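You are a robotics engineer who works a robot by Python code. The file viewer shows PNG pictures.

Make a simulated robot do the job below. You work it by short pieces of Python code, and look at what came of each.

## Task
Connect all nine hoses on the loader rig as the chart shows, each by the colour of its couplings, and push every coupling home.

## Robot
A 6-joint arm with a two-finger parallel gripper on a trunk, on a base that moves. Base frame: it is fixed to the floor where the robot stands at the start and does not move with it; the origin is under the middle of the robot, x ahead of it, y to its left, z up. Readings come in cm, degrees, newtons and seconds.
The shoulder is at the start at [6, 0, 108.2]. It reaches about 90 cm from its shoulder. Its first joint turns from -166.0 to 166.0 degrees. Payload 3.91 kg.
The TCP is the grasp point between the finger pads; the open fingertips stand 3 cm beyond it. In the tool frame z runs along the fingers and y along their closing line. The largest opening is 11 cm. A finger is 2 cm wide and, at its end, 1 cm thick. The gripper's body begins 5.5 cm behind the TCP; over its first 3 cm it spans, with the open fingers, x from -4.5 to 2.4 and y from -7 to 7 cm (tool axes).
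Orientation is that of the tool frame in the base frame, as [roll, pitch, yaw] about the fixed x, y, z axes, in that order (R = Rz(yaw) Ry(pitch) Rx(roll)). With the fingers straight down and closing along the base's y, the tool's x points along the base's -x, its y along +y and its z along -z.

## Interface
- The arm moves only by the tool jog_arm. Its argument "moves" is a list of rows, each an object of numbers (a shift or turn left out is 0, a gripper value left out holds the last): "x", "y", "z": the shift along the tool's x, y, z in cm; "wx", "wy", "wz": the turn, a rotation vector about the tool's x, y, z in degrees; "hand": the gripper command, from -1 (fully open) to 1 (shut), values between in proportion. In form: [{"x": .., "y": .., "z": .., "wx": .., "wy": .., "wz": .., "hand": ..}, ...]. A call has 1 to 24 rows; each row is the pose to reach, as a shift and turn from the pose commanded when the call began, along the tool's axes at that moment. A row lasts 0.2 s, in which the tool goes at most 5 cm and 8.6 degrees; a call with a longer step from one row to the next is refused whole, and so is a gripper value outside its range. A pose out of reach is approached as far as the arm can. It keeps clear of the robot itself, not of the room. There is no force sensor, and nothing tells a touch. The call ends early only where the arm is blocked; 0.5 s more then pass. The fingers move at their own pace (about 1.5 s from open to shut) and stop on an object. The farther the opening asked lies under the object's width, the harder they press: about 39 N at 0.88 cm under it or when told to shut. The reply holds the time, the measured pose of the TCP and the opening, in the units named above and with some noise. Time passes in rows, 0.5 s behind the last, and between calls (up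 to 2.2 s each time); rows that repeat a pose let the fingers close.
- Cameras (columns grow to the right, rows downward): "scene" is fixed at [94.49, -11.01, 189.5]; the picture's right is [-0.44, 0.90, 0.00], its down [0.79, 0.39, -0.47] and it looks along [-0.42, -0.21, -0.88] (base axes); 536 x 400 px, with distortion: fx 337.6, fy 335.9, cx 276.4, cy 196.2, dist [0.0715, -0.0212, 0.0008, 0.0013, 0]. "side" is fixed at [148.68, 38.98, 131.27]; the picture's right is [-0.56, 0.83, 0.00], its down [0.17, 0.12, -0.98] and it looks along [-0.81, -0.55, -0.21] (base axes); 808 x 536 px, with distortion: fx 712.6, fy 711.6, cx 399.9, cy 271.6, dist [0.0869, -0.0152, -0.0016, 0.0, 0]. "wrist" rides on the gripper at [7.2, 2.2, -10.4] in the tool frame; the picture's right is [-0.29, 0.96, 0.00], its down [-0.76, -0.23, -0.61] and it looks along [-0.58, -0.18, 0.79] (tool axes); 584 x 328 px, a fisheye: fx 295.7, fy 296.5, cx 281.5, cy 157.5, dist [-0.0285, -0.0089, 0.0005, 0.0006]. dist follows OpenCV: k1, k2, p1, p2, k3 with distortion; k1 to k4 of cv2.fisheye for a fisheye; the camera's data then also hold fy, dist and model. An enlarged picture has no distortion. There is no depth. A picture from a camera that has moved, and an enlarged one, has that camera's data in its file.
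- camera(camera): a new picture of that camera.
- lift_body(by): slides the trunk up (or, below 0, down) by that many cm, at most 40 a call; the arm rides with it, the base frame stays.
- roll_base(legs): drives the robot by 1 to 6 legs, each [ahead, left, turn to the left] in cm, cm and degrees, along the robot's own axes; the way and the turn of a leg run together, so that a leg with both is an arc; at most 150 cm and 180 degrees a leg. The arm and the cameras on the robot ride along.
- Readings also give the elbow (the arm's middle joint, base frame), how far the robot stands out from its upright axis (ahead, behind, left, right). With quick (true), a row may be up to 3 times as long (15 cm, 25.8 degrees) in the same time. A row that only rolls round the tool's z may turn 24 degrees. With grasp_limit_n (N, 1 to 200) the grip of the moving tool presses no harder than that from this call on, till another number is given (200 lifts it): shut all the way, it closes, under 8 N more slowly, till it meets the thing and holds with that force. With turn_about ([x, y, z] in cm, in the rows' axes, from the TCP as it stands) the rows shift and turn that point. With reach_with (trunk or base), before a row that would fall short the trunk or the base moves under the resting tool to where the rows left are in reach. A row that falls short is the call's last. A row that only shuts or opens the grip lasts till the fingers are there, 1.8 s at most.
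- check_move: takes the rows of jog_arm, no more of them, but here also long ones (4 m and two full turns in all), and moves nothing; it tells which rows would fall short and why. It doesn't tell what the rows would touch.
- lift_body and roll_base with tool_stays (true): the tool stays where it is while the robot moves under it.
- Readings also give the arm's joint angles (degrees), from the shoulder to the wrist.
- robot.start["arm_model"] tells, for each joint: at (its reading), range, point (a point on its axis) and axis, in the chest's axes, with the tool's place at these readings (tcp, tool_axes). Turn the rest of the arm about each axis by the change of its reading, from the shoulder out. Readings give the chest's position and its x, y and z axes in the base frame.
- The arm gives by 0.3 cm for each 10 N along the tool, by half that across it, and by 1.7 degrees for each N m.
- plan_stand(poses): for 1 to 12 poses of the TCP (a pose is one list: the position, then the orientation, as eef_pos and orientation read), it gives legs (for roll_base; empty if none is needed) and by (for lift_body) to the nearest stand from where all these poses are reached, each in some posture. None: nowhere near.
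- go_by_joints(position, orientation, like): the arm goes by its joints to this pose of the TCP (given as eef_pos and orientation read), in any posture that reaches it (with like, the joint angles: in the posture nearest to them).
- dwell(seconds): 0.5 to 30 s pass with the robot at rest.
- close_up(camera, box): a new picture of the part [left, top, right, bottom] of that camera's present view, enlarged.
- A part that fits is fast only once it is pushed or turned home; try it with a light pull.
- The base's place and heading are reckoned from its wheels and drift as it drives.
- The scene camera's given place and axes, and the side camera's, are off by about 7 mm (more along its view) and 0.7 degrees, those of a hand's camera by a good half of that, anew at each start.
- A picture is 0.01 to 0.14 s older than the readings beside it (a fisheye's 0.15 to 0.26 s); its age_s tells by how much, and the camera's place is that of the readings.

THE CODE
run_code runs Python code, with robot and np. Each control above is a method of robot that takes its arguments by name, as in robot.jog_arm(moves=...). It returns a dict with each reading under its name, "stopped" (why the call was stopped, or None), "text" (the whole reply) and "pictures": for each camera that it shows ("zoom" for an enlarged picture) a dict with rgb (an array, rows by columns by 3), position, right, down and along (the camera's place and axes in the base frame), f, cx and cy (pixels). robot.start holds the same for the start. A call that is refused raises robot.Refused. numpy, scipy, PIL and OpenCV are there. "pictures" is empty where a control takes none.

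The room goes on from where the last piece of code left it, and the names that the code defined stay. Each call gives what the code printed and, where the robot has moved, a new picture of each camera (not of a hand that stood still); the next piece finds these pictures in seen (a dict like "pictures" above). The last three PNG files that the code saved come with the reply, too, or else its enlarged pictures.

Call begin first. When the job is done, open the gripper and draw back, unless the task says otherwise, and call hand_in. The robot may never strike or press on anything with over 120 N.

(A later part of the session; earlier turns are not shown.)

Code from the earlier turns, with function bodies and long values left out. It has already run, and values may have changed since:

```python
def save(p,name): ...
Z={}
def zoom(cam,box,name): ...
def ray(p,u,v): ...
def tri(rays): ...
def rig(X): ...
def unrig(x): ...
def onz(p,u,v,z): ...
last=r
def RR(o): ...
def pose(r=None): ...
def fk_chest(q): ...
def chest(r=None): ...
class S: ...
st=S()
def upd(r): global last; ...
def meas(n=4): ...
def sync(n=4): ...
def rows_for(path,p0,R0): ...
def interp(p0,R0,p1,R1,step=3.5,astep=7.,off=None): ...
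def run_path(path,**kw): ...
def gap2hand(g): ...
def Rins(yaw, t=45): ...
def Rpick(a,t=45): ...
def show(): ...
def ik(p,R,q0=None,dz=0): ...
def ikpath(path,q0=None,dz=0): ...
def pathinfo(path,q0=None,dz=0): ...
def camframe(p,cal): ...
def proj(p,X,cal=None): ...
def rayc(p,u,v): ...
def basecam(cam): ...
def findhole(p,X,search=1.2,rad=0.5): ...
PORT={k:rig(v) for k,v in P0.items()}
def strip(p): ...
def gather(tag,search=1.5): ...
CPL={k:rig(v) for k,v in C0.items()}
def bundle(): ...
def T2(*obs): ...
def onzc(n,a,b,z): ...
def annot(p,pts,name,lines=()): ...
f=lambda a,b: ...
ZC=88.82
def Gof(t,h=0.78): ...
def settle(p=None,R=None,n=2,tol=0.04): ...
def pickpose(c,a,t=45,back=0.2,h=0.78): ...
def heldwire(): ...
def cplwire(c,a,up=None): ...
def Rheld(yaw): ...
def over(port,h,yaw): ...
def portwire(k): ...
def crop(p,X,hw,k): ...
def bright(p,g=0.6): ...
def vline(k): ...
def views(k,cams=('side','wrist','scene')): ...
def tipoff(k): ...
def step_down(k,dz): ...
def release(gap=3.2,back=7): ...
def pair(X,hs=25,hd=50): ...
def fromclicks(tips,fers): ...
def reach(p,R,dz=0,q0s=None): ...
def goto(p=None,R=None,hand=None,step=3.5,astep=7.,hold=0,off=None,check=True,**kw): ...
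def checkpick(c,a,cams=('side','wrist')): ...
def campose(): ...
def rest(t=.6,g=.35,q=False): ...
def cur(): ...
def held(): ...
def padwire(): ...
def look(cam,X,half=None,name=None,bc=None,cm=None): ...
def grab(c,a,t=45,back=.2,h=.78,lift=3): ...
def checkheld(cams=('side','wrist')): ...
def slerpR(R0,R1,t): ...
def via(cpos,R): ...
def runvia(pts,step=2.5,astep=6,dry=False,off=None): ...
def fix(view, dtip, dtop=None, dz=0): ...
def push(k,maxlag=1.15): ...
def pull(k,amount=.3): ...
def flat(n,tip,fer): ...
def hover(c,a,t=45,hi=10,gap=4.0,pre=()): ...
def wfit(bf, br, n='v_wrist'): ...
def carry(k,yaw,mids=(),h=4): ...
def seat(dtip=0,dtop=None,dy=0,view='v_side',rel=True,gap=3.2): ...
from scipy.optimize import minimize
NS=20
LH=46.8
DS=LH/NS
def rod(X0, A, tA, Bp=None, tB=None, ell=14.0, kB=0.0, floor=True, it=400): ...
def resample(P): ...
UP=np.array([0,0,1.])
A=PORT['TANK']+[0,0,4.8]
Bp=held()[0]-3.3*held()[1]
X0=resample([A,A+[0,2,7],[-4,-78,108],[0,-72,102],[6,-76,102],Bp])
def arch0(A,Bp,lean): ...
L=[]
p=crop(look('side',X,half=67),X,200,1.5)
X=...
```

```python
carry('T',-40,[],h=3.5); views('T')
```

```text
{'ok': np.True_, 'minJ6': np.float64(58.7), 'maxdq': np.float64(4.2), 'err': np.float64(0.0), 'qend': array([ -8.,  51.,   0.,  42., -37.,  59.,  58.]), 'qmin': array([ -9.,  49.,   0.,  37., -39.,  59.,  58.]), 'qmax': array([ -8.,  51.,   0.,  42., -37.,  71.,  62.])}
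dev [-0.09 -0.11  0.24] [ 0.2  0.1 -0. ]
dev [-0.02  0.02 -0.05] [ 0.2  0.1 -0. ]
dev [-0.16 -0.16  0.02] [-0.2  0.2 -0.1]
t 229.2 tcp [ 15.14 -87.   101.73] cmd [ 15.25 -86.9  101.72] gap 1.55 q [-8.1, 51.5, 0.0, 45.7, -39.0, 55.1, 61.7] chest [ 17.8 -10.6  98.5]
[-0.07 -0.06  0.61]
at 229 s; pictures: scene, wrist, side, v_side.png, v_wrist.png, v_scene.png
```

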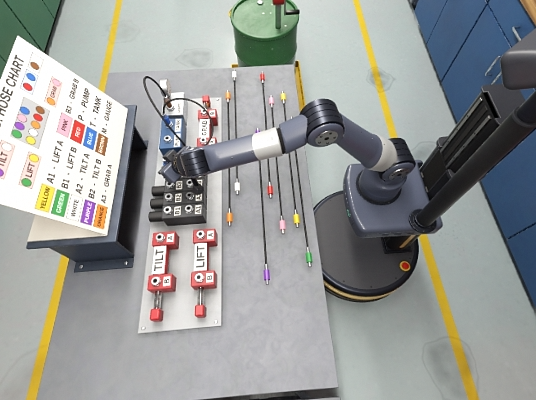

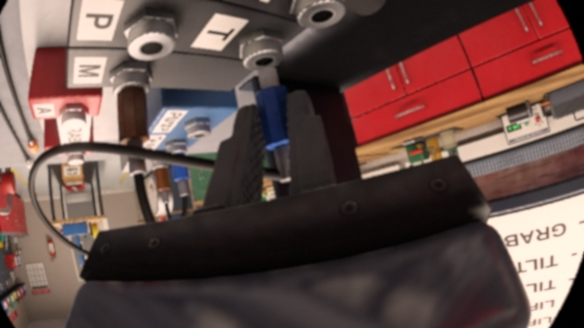

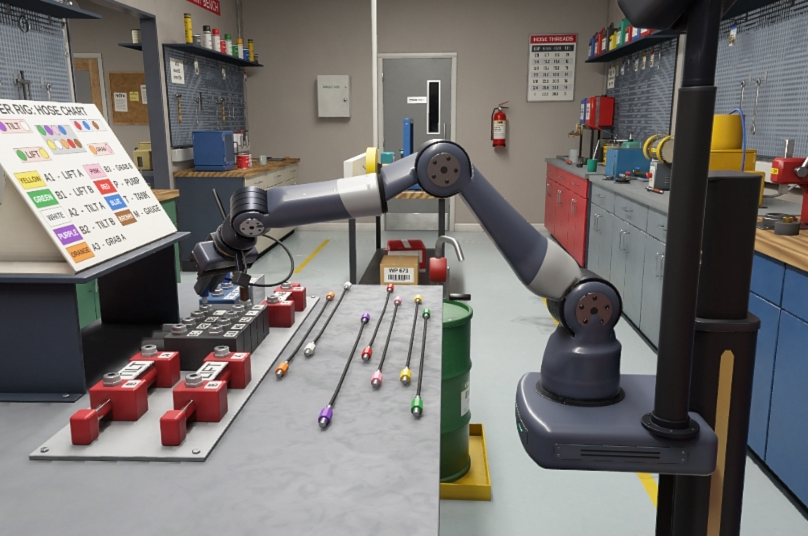

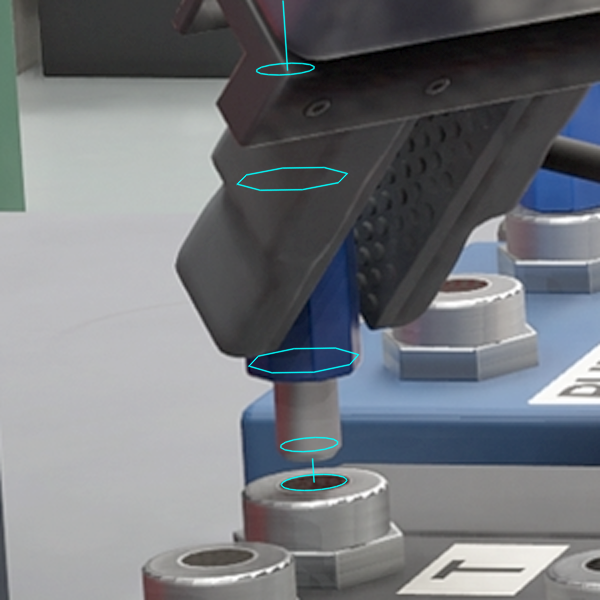

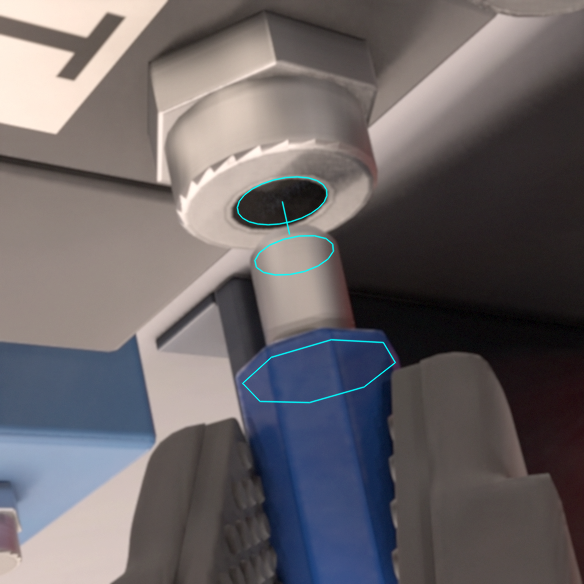

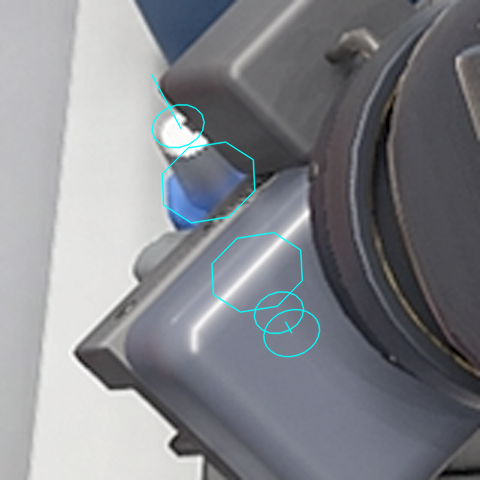

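```python
fix('v_side',0,0,dz=8)
if seat(dy=.04):
    goto(st.p+[8,8,3]); goto([34,-60,110],Rins(-20,30)); rest(); show()
    look('side',[5,-82,104],half=90,name='d'); look('scene',[5,-82,104],half=60,name='s')
```

```text
in hand [-0.07  0.    2.85] [ 0.706 -0.     0.708] px/cm 34.8
dev [ 0.1   0.03 -0.06] [-0.1 -0.3 -0.1]
tip [ 0.02  0.01 -0.27] lag [-0.01  0.05  0.02] rot [-0.4 -0.3  0.1] gap 1.55
tip [-0.03 -0.14 -0.69] lag [-0.03 -0.11  0.  ] rot [-0.4 -0.1 -0.3] gap 1.55
tip [ 0.04 -0.13 -0.91] lag [ 0.02 -0.06  0.17] rot [-0.7 -0.1  0.1] gap 1.55
tip [-0.01  0.01 -0.94] lag [-0.    0.09  0.38] rot [-0.9  0.1  0.1] gap 1.55
tip [ 0.09 -0.16 -1.04] lag [ 0.09 -0.07  0.52] rot [-1.1  0.   0.1] gap 1.55
tip [-0.   -0.09 -1.54] lag [0.   0.01 0.27] rot [-1.1  0.1  0. ] gap 1.55
tip [-0.02 -0.08 -1.57] lag [0.01 0.01 0.49] rot [-1.1  0.3 -0.1] gap 1.55
tip [-0.01 -0.08 -1.58] lag [0.01 0.02 0.73] rot [-1.2  0.3 -0. ] gap 1.55
tip [-0.06 -0.14 -1.41] lag [-0.03 -0.01  1.13] rot [-1.5  0.5  0.1] gap 1.55
tip [-0.07 -0.14 -1.41] lag [-0.02  0.01  1.37] rot [-1.7  0.6  0. ] gap 1.55
seated
pull: tip -1.41 -> -1.56 lag [-0.05  0.09 -0.38]
holds False
at 243 s; pictures: scene, wrist, side, v_side.png, v_wrist.png
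```

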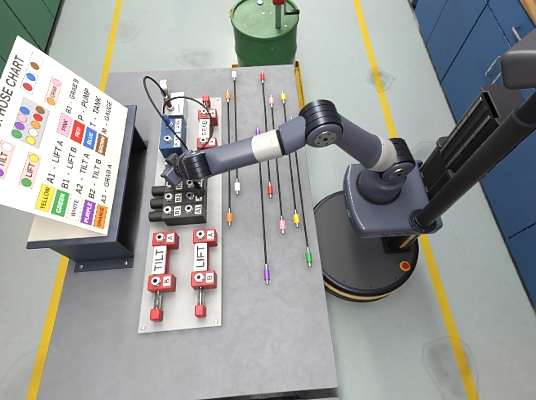

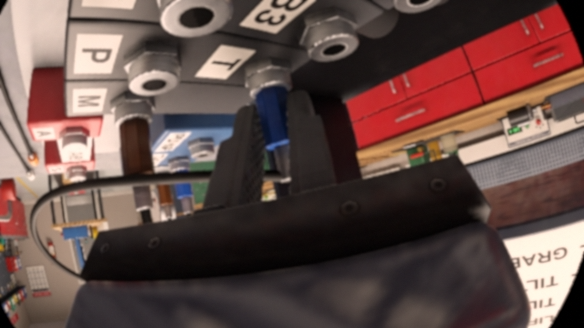

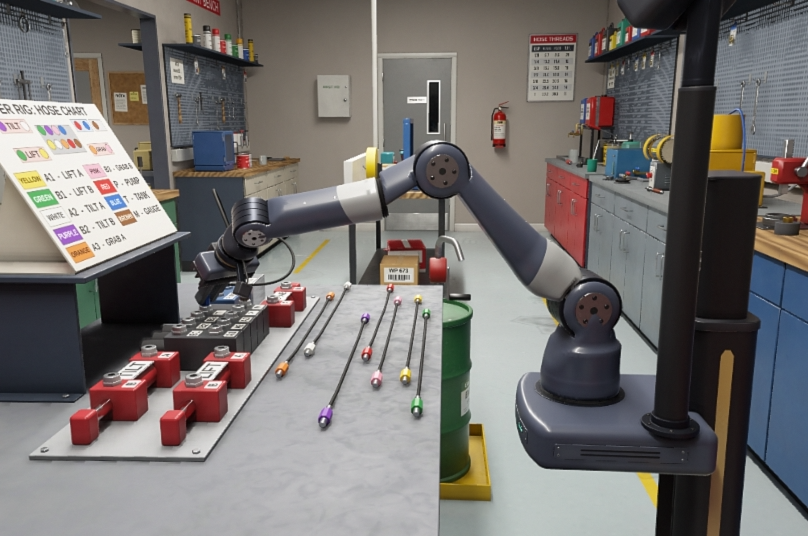

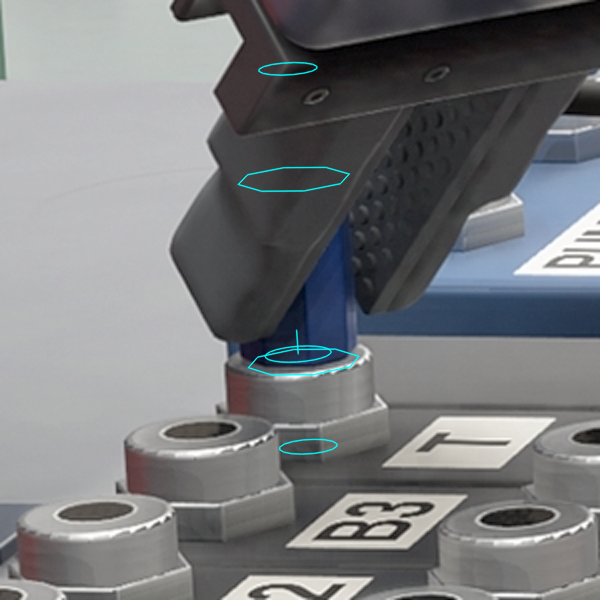

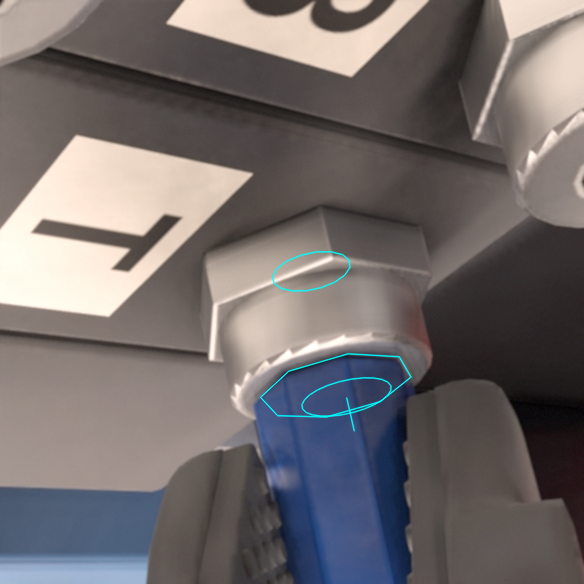

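```python
def push(k,maxlag=1.1):
    z0=tipoff(k)[2]; st.free=False
    def stepd(dz):
        goto(st.p+[0,0,-dz],step=.5); upd(robot.dwell(seconds=.5)); p,R=pose(); t=tipoff(k); lag=p-st.p
        print('  tip',t.round(2),'lag',lag.round(2),'gap',last['finger_gap'])
        return t[2],lag[2]
    z,l=stepd(z0+.3)
    while True:
        if l>maxlag: print('lag limit'); return False
        if z>-.25 and l>.45: print('not entering'); return False
        z1,l=stepd(.4 if z>-.85 else .25)
        if z1>z-.1 and z1<-1.28 and z<-1.28 and l>.4: print('seated'); return True
        z=z1
def pull(k,amount=.33):
    z=tipoff(k)[2]; l=pose()[0][2]-st.p[2]
    goto(st.p+[0,0,l+amount],step=.5); upd(robot.dwell(seconds=.7)); z1=tipoff(k)[2]; lag=pose()[0]-st.p
    print('pull: tip',round(z,2),'->',round(z1,2),'lag',lag.round(2))
    goto(st.p+[0,0,-amount]); return z1-z<.17 and z1<-1.25
st.free=True; release(); rest()
goto(st.p+[8,8,3]); goto([34,-60,110],Rins(-20,30)); rest(); show()
look('side',[5,-82,104],half=90,name='d'); look('scene',[5,-82,104],half=60,name='s')
```

```text
dev [-0.01 -0.06 -0.13] [ 0.  -0.  -0.1]
dev [-0.09  0.35 -0.08] [-0.2 -0.2  0.1]
t 249.8 tcp [ 33.91 -59.65 109.92] cmd [ 33.97 -59.88 109.97] gap 3.15 q [-32.0, 13.8, 0.0, 82.7, -25.0, 65.2, 57.5] chest [ 17.8 -10.6  98.4]
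at 250 s; pictures: scene, wrist, side, d.png, s.png
```

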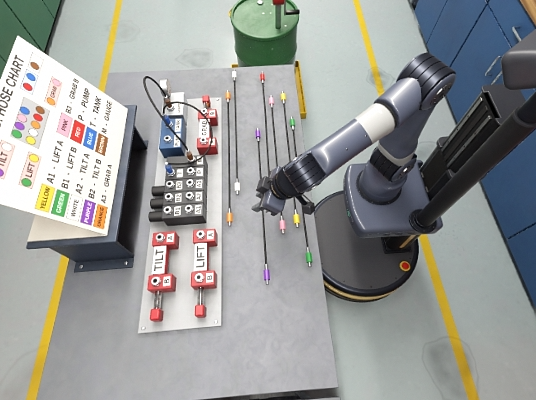

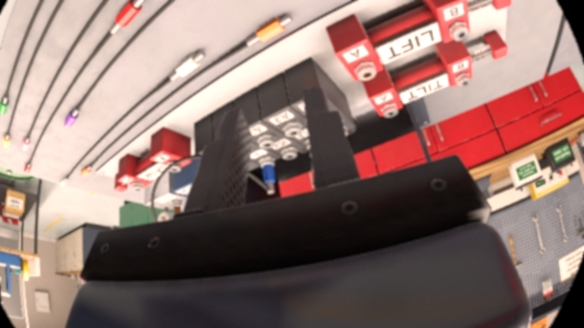

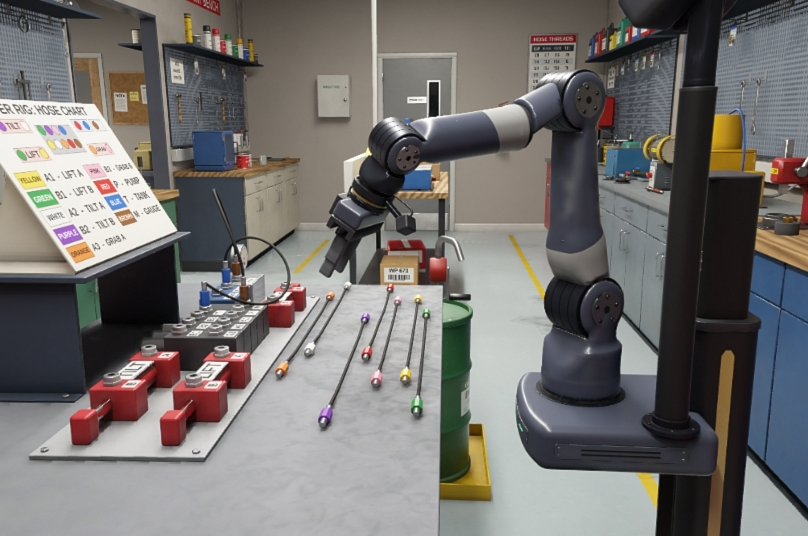

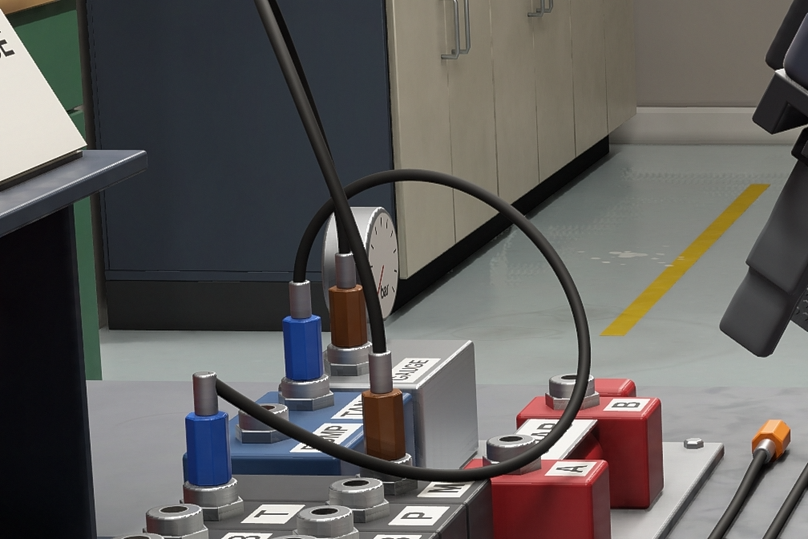

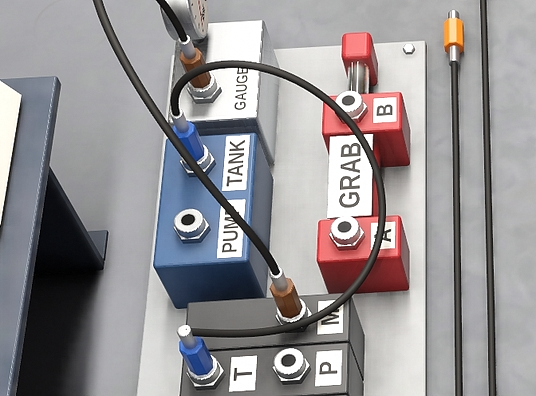

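```python
c=np.array([-33.1,-54.95,ZC]); a=(CPL['red2']-CPL['red1']); a[2]=0; a/=np.linalg.norm(a); print(a)
hover(c,a,pre=[(np.array([5,-58,108.]),Rins(0,20))])
```

```text
[-0.99953014  0.03065135  0.        ]
{'ok': np.True_, 'minJ6': np.float64(49.8), 'maxdq': np.float64(9.7), 'err': np.float64(0.0), 'qend': array([  40.,   40.,    0.,   68.,  -45.,   50., -107.]), 'qmin': array([ -27.,    6.,    0.,   68.,  -45.,   50., -107.]), 'qmax': array([40., 40.,  0., 91.,  8., 73., 50.])}
dev [ 0.06 -0.19  0.05] [ 0.1 -0.2  0.1]
dev [-0.04 -0.01  0.04] [ 0.1 -0.2  0.2]
t 259.6 tcp [-31.53 -55.01  93.41] cmd [-31.5  -55.    93.38] gap 3.95 q [40.2, 45.1, 0.0, 72.6, -52.3, 43.0, -96.5] chest [ 17.6 -10.6  98.4]
at 260 s; pictures: scene, wrist, side, v_side.png, v_wrist.png
```

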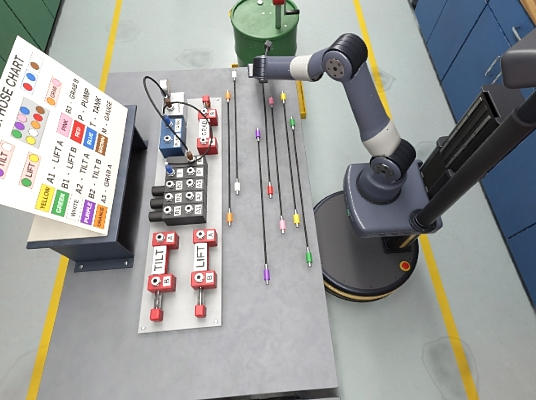

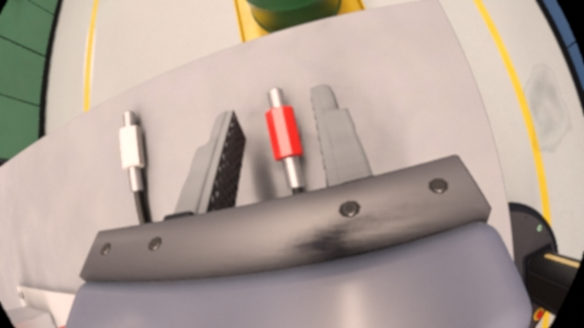

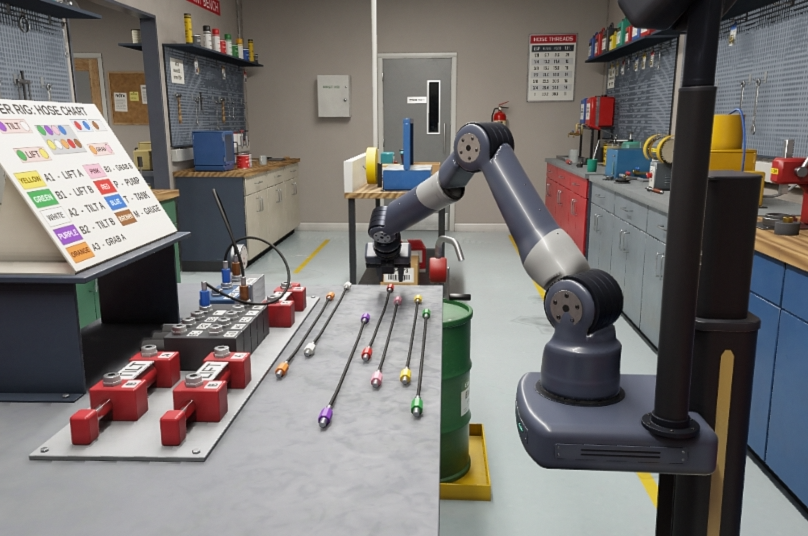

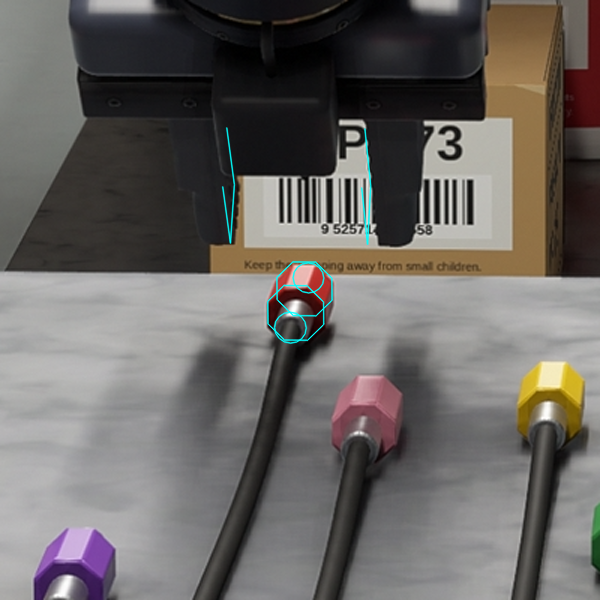

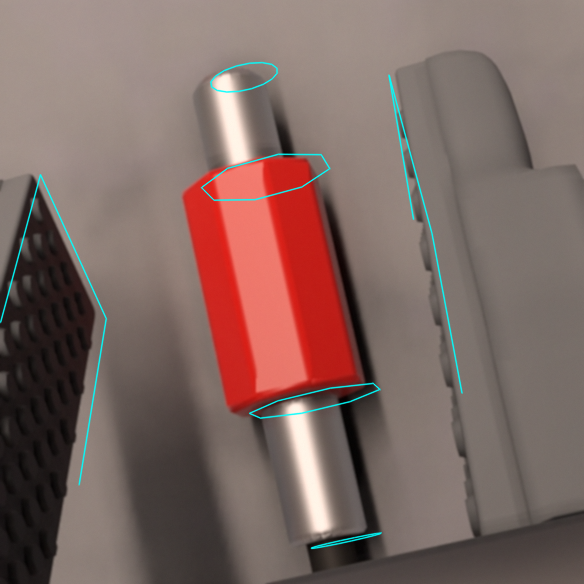

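```python
c,a2=wfit((246,177),(295,398)); grab(c,a)
Ri=Rheld(-10); R0=st.R.copy()
runvia([via([-26,-57,98],slerpR(R0,Ri,.25)),via([-8,-62,104],slerpR(R0,Ri,.8)),via([2,-66,105],Ri)],off=st.c); rest(1)
look('side',[5,-68,102],half=110,name='d')
```

```text
c [-33.19 -55.19  88.82] a [-1.     0.027  0.   ] L 2.98
dev [-0.03 -0.05 -0.09] [-0.  0.  0.]
dev [ 0.15 -0.12 -0.09] [ 0.1 -0.1  0. ]
dev [ 0.07 -0.09  0.03] [ 0.1 -0.1 -0. ]
t 266.4 tcp [-31.52 -55.35  93.87] cmd [-31.57 -55.29  93.85] gap 1.6 q [40.1, 45.1, 0.0, 71.8, -51.9, 43.6, -97.0] chest [ 17.6 -10.6  98.4]
in hand [-0.29  0.    2.56] [0.707 0.    0.707]
{'ok': np.True_, 'minJ6': np.float64(27.8), 'maxdq': np.float64(7.4), 'err': np.float64(0.0), 'qend': array([ 19.,  12.,   0.,  97.,  16.,  28., -22.]), 'qmin': array([ 19.,  12.,   0.,  68., -46.,  28., -97.]), 'qmax': array([ 39.,  43.,   0.,  97.,  17.,  58., -22.])}
dev [-0.17  0.01 -0.14] [ 0.2 -0.   0.1]
at 273 s; pictures: scene, wrist, side, d.png
```

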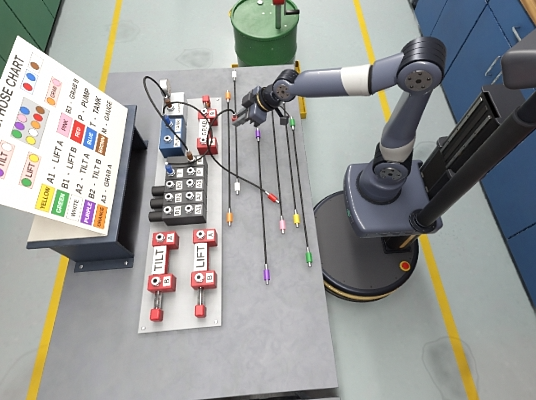

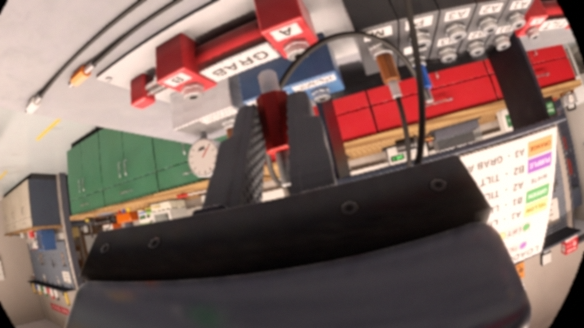

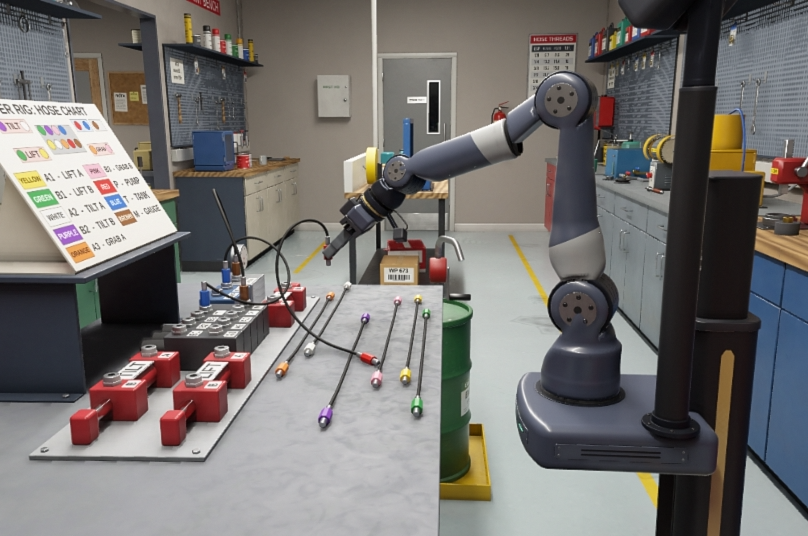

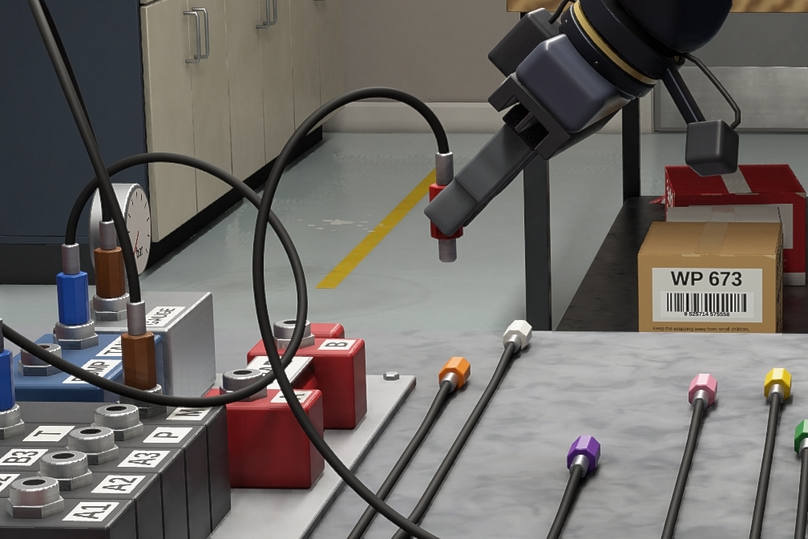

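```python
carry('PUMP',-10,[([1.5,-80,105],1)]); views('PUMP')
```

```text
{'ok': np.True_, 'minJ6': np.float64(28.3), 'maxdq': np.float64(6.1), 'err': np.float64(0.0), 'qend': array([13., 49.,  0., 44.,  4., 42., -6.]), 'qmin': array([ 13.,  15.,   0.,  44.,   4.,  28., -20.]), 'qmax': array([18., 49.,  0., 93., 15., 42., -6.])}
dev [-0.17  0.03 -0.01] [-0.2  0.   0.1]
dev [-0.06 -0.19  0.09] [-0.2  0.  -0. ]
dev [-0.07 -0.02  0.06] [-0.2  0.  -0. ]
t 279.0 tcp [  0.66 -88.09 101.56] cmd [  0.71 -88.08 101.52] gap 1.6 q [12.6, 50.4, 0.0, 48.0, 4.8, 36.5, -6.7] chest [ 17.8 -10.5  98.4]
[-0.03 -0.02  0.62]
at 279 s; pictures: scene, wrist, side, v_side.png, v_wrist.png, v_scene.png
```

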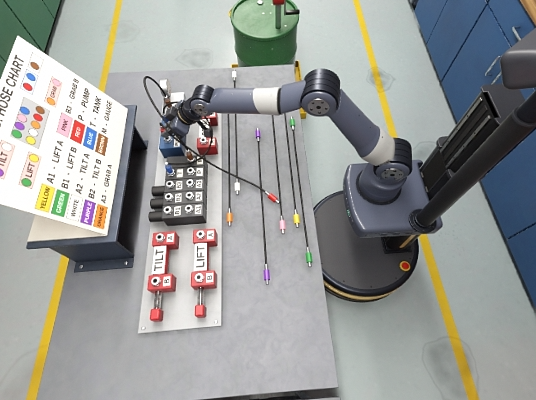

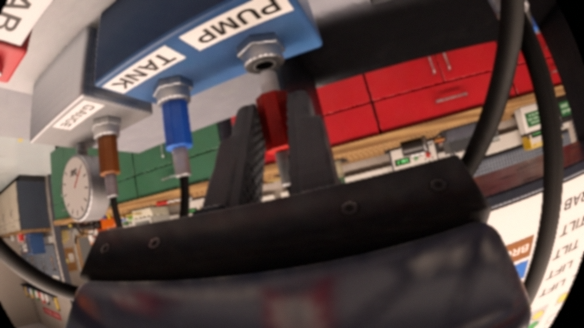

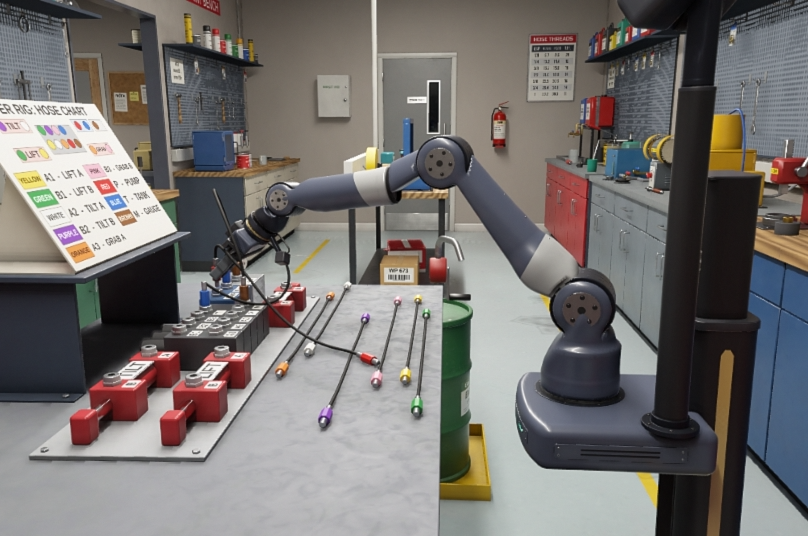

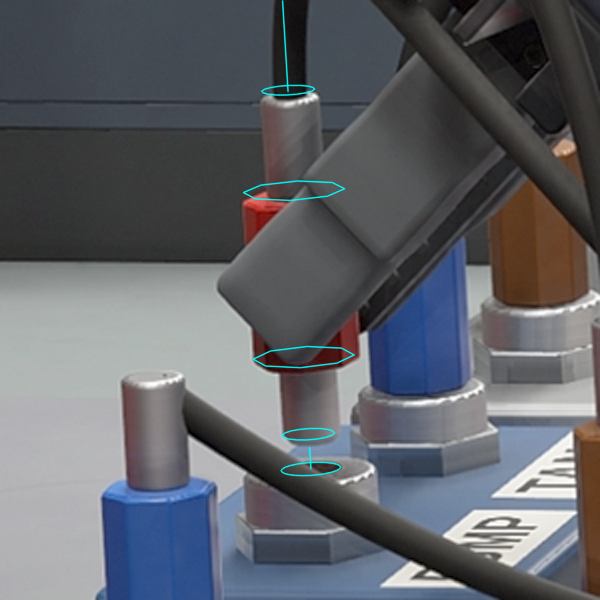

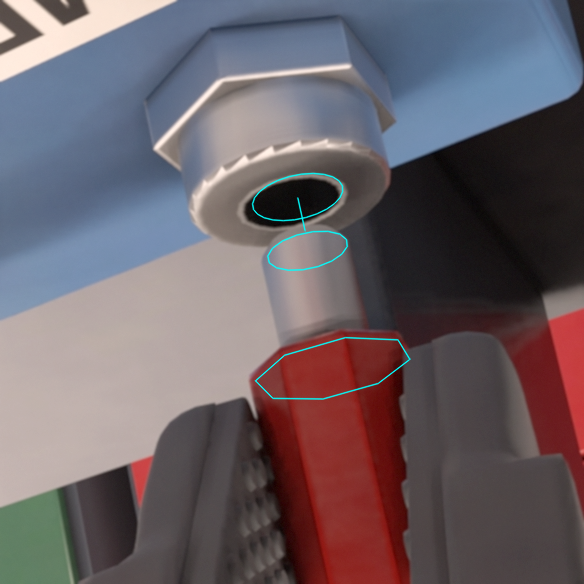

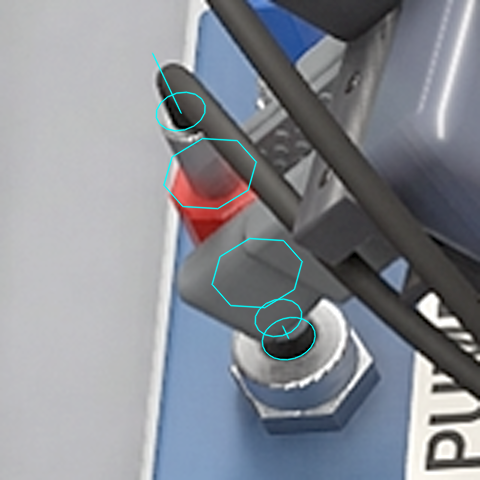

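```python
fix('v_side',1,2,dz=5)
if seat(dy=.04):
    goto(st.p+[0,3,3],step=1.5); goto(st.p+[-1,10,3],step=2.5); goto([-5,-58,112],Rins(-10,30)); rest(); show()
    pair([22,-55,ZC])
```

```text
in hand [-0.21 -0.    2.61] [ 0.705 -0.     0.709] px/cm 52.3
dev [ 0.16 -0.11 -0.03] [0.2 0.  0. ]
  tip [ 0.   -0.07 -0.23] lag [ 0.01 -0.07  0.07] gap 1.6
  tip [ 0.02 -0.2  -0.49] lag [ 0.04 -0.18  0.2 ] gap 1.6
  tip [ 0.01 -0.17 -0.92] lag [ 0.02 -0.15  0.17] gap 1.6
  tip [-0.06 -0.05 -0.91] lag [-0.05 -0.02  0.43] gap 1.6
  tip [-0.1  -0.1  -0.94] lag [-0.08 -0.05  0.64] gap 1.6
  tip [ 0.03 -0.11 -1.  ] lag [ 0.06 -0.05  0.82] gap 1.6
  tip [-0.02 -0.15 -1.41] lag [ 0.01 -0.09  0.66] gap 1.6
  tip [ 0.   -0.15 -1.43] lag [ 0.02 -0.08  0.89] gap 1.6
seated
pull: tip -1.43 -> -1.46 lag [ 0.08 -0.28 -0.31]
holds True
dev [0.17 0.12 0.07] [0.3 0.  0. ]
dev [0.2  0.1  0.05] [ 0.   0.1 -0.3]
t 298.1 tcp [ -4.8  -57.9  112.05] cmd [ -4.93 -57.96 112.02] gap 3.18 q [32.0, 11.2, 0.0, 82.0, 13.2, 59.5, -27.1] chest [ 17.7 -10.6  98.4]
at 298 s; pictures: scene, wrist, side, v_wrist.png, s.png, d.png
```

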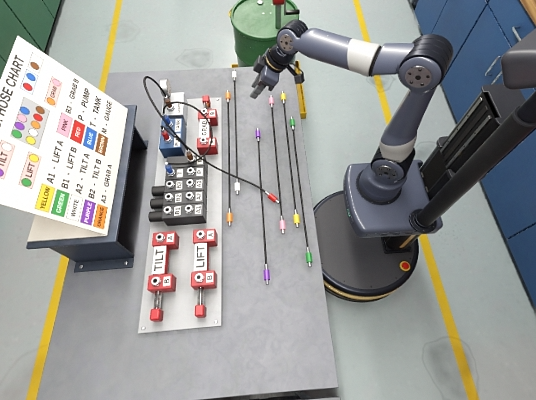

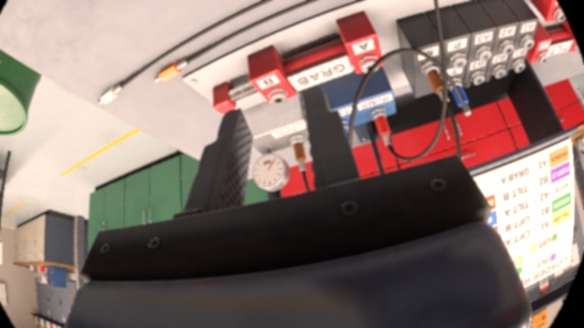

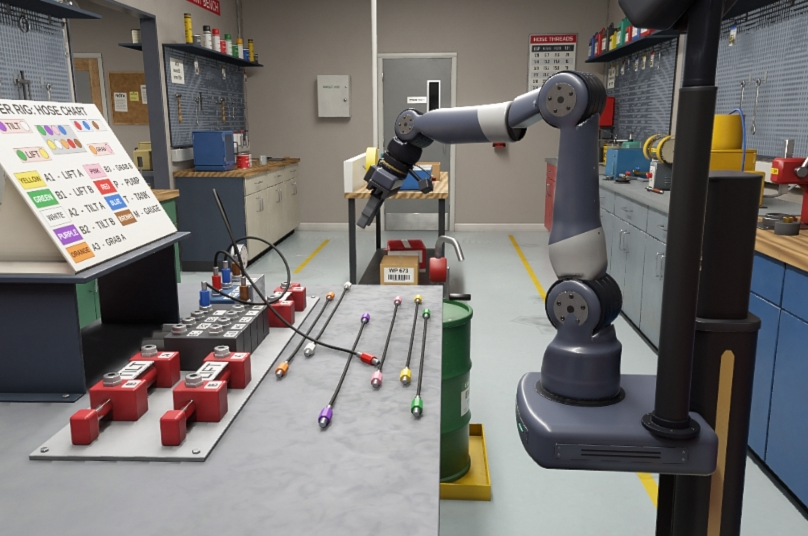

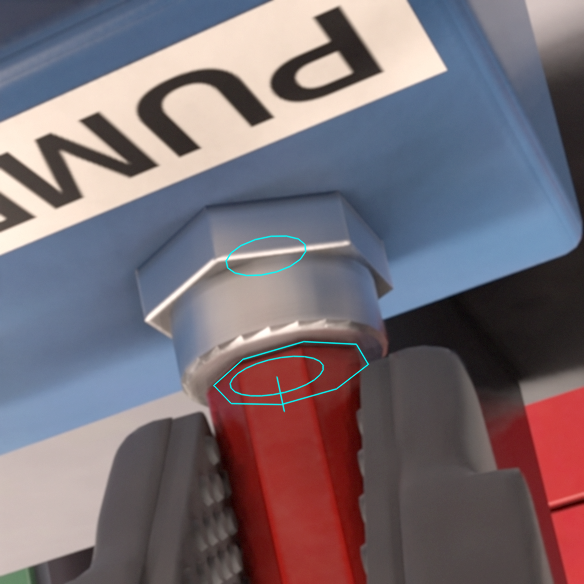

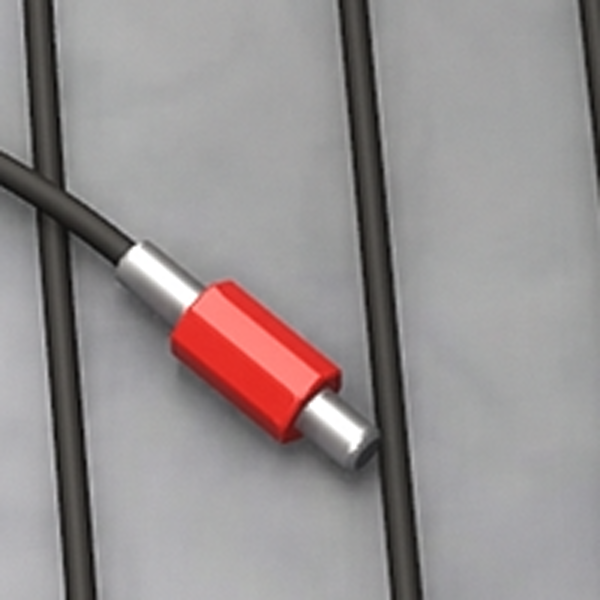

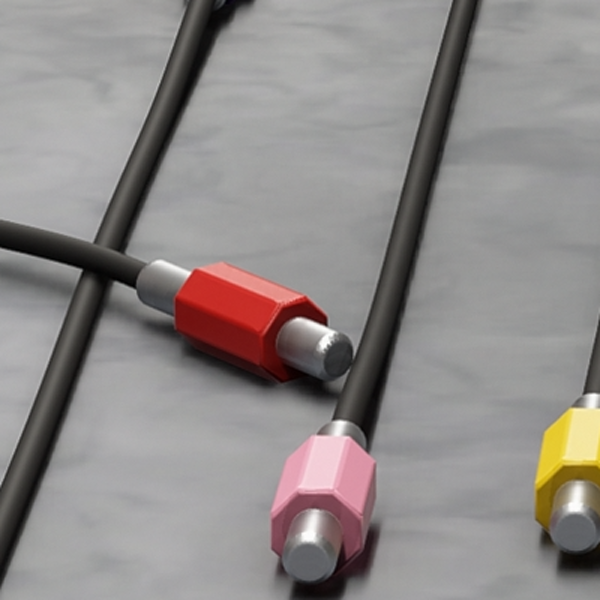

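```python
c,a=fromclicks([('s',365,452),('d',336,358)],[('s',133,260),('d',150,284)])
c,a=flat('s',(365,452),(133,260))
hover(c,a,gap=2.9)
```

```text
c [ 23.18 -55.97  88.74] a [0.744 0.668 0.004] L 6.15 err 0.03 0.03 az 41.9
c [ 23.22 -55.97  88.82] a [ 0.749  0.663 -0.   ] L 6.1
{'ok': np.True_, 'minJ6': np.float64(64.6), 'maxdq': np.float64(7.4), 'err': np.float64(0.0), 'qend': array([  6.,  37.,   0.,  72.,  29., 106.,  40.]), 'qmin': array([  6.,  12.,   0.,  71.,   6.,  65., -19.]), 'qmax': array([ 28.,  37.,   0.,  81.,  29., 106.,  40.])}
dev [0.02 0.05 0.19] [-0.1  0.1 -0. ]
dev [ 0.11 -0.18 -0.12] [ 0.  -0.  -0.1]
t 304.5 tcp [ 22.13 -57.22  93.25] cmd [ 22.05 -57.1   93.33] gap 2.89 q [5.8, 43.2, 0.0, 76.1, 28.1, 96.7, 35.3] chest [ 17.8 -10.6  98.4]
at 304 s; pictures: scene, wrist, side, v_side.png, v_wrist.png
```

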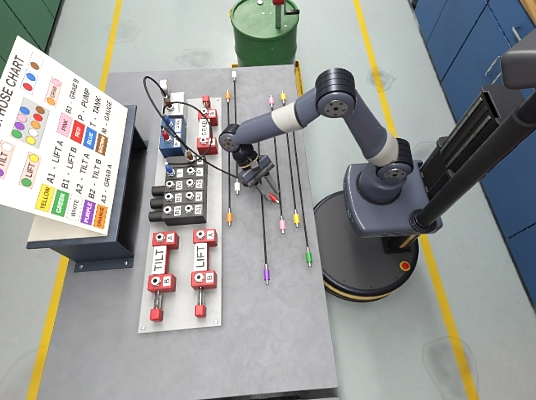

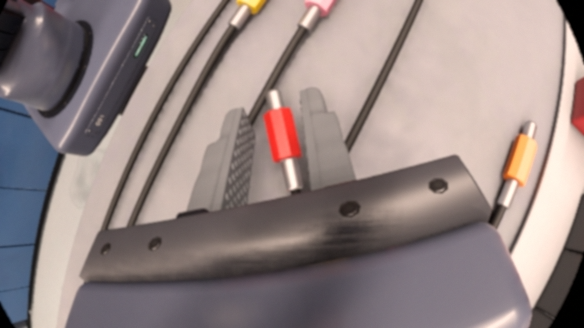

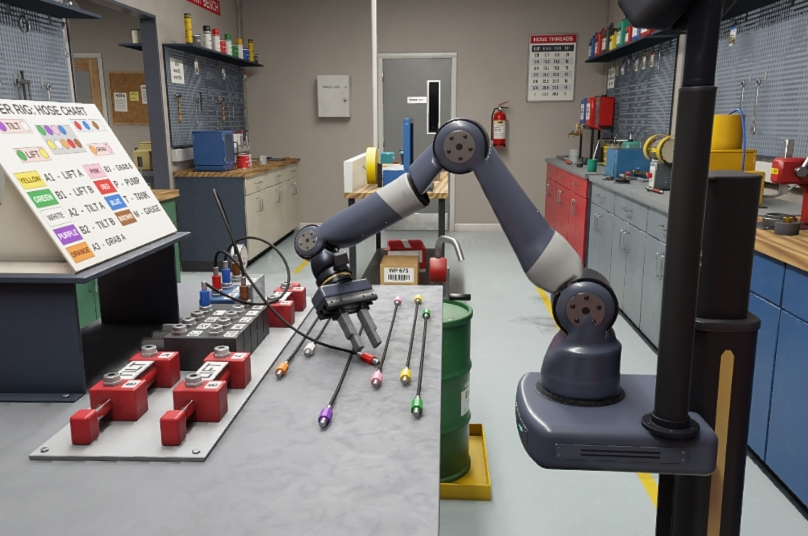

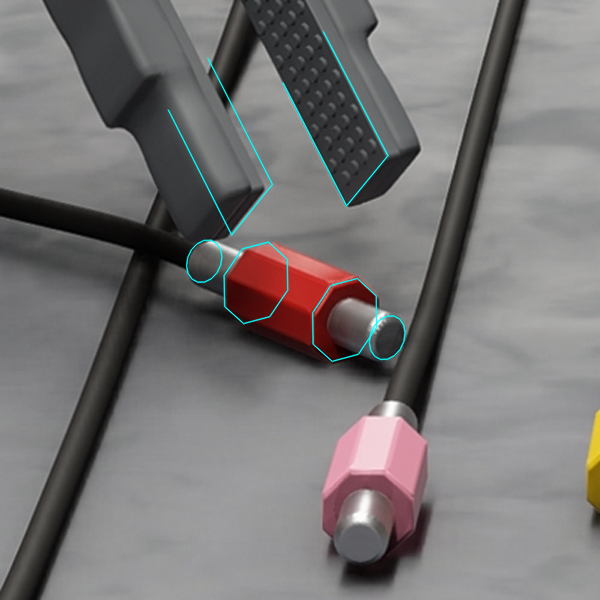

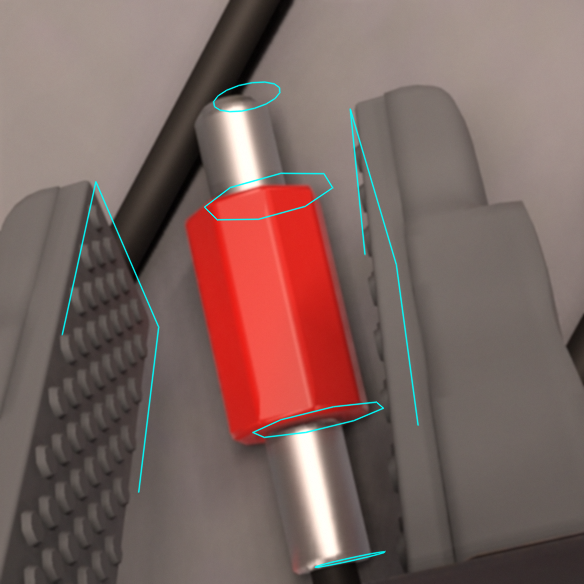

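```python
c,a2=wfit((250,205),(299,428)); l=np.array([-a[1],a[0],0])
grab(c-0.25*l,a,back=.3)
Ri=Rheld(-20); R0=st.R.copy()
runvia([via([22.5,-57,96],slerpR(R0,Ri,.3)),via([21,-63,102],slerpR(R0,Ri,.8)),via([19,-70,105],Ri)],off=st.c); rest(1)
look('side',[10,-78,104],half=100,name='d')
```

```text
c [ 23.02 -55.8   88.82] a [0.749 0.662 0.   ] L 3.01
dev [ 0.02 -0.11  0.12] [ 0.  -0.1  0.4]
dev [ 0.05 -0.06  0.12] [0.2 0.1 0.2]
dev [-0.04  0.01 -0.08] [0.2 0.1 0.2]
t 311.3 tcp [ 21.86 -57.16  93.83] cmd [ 21.89 -57.16  93.88] gap 1.59 q [6.0, 42.9, 0.0, 75.6, 27.7, 97.8, 35.2] chest [ 17.8 -10.6  98.4]
in hand [-0.25  0.    2.71] [0.706 0.    0.708]
{'ok': np.True_, 'minJ6': np.float64(37.7), 'maxdq': np.float64(5.7), 'err': np.float64(0.0), 'qend': array([-12.,  16.,   0.,  91., -36.,  38.,  53.]), 'qmin': array([-12.,  13.,   0.,  77., -36.,  38.,  34.]), 'qmax': array([ 5., 40.,  0., 93., 25., 95., 53.])}
dev [0.01 0.13 0.  ] [-0.2  0.1 -0. ]
at 316 s; pictures: scene, wrist, side, d.png
```

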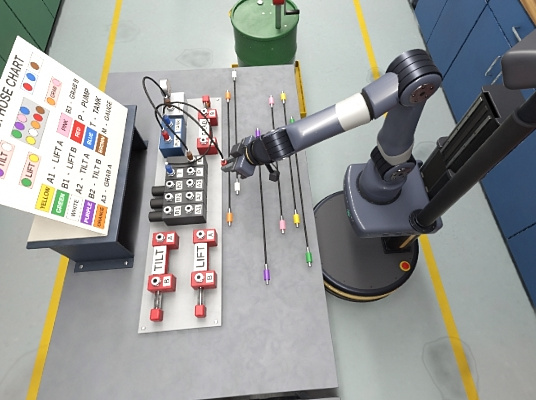

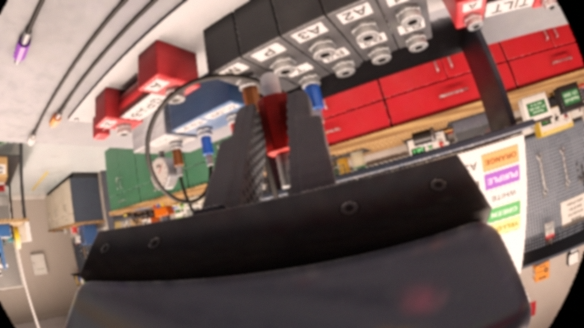

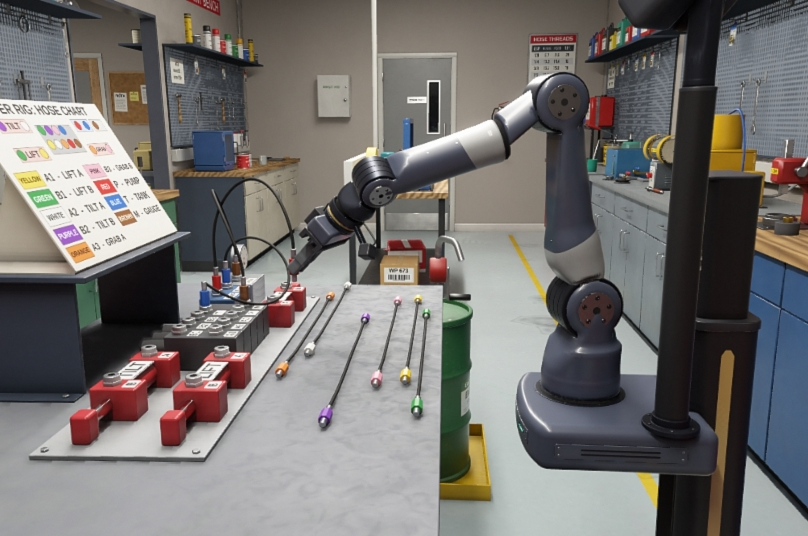

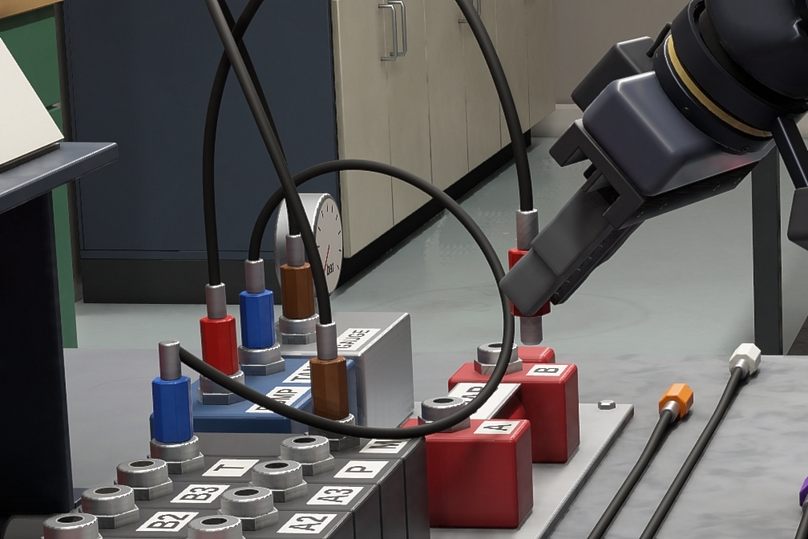

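```python
carry('P',-20); views('P')
```

```text
{'ok': np.True_, 'minJ6': np.float64(36.1), 'maxdq': np.float64(4.3), 'err': np.float64(0.0), 'qend': array([ -4.,  34.,   0.,  69., -27.,  37.,  38.]), 'qmin': array([-10.,  19.,   0.,  69., -35.,  36.,  38.]), 'qmax': array([ -4.,  34.,   0.,  88., -27.,  37.,  51.])}
dev [ 0.13 -0.01  0.13] [-0.2  0.1 -0. ]
dev [-0.17 -0.04 -0.09] [-0.2  0.1 -0. ]
dev [ 0.02  0.18 -0.07] [ 0.5 -0.   0. ]
t 322.2 tcp [ 14.86 -79.88 101.54] cmd [ 14.85 -79.99 101.58] gap 1.59 q [-3.9, 36.0, 0.0, 72.2, -29.5, 33.1, 41.8] chest [ 17.7 -10.6  98.5]
[0.01 0.09 0.56]
at 322 s; pictures: scene, wrist, side, v_side.png, v_wrist.png, v_scene.png
```

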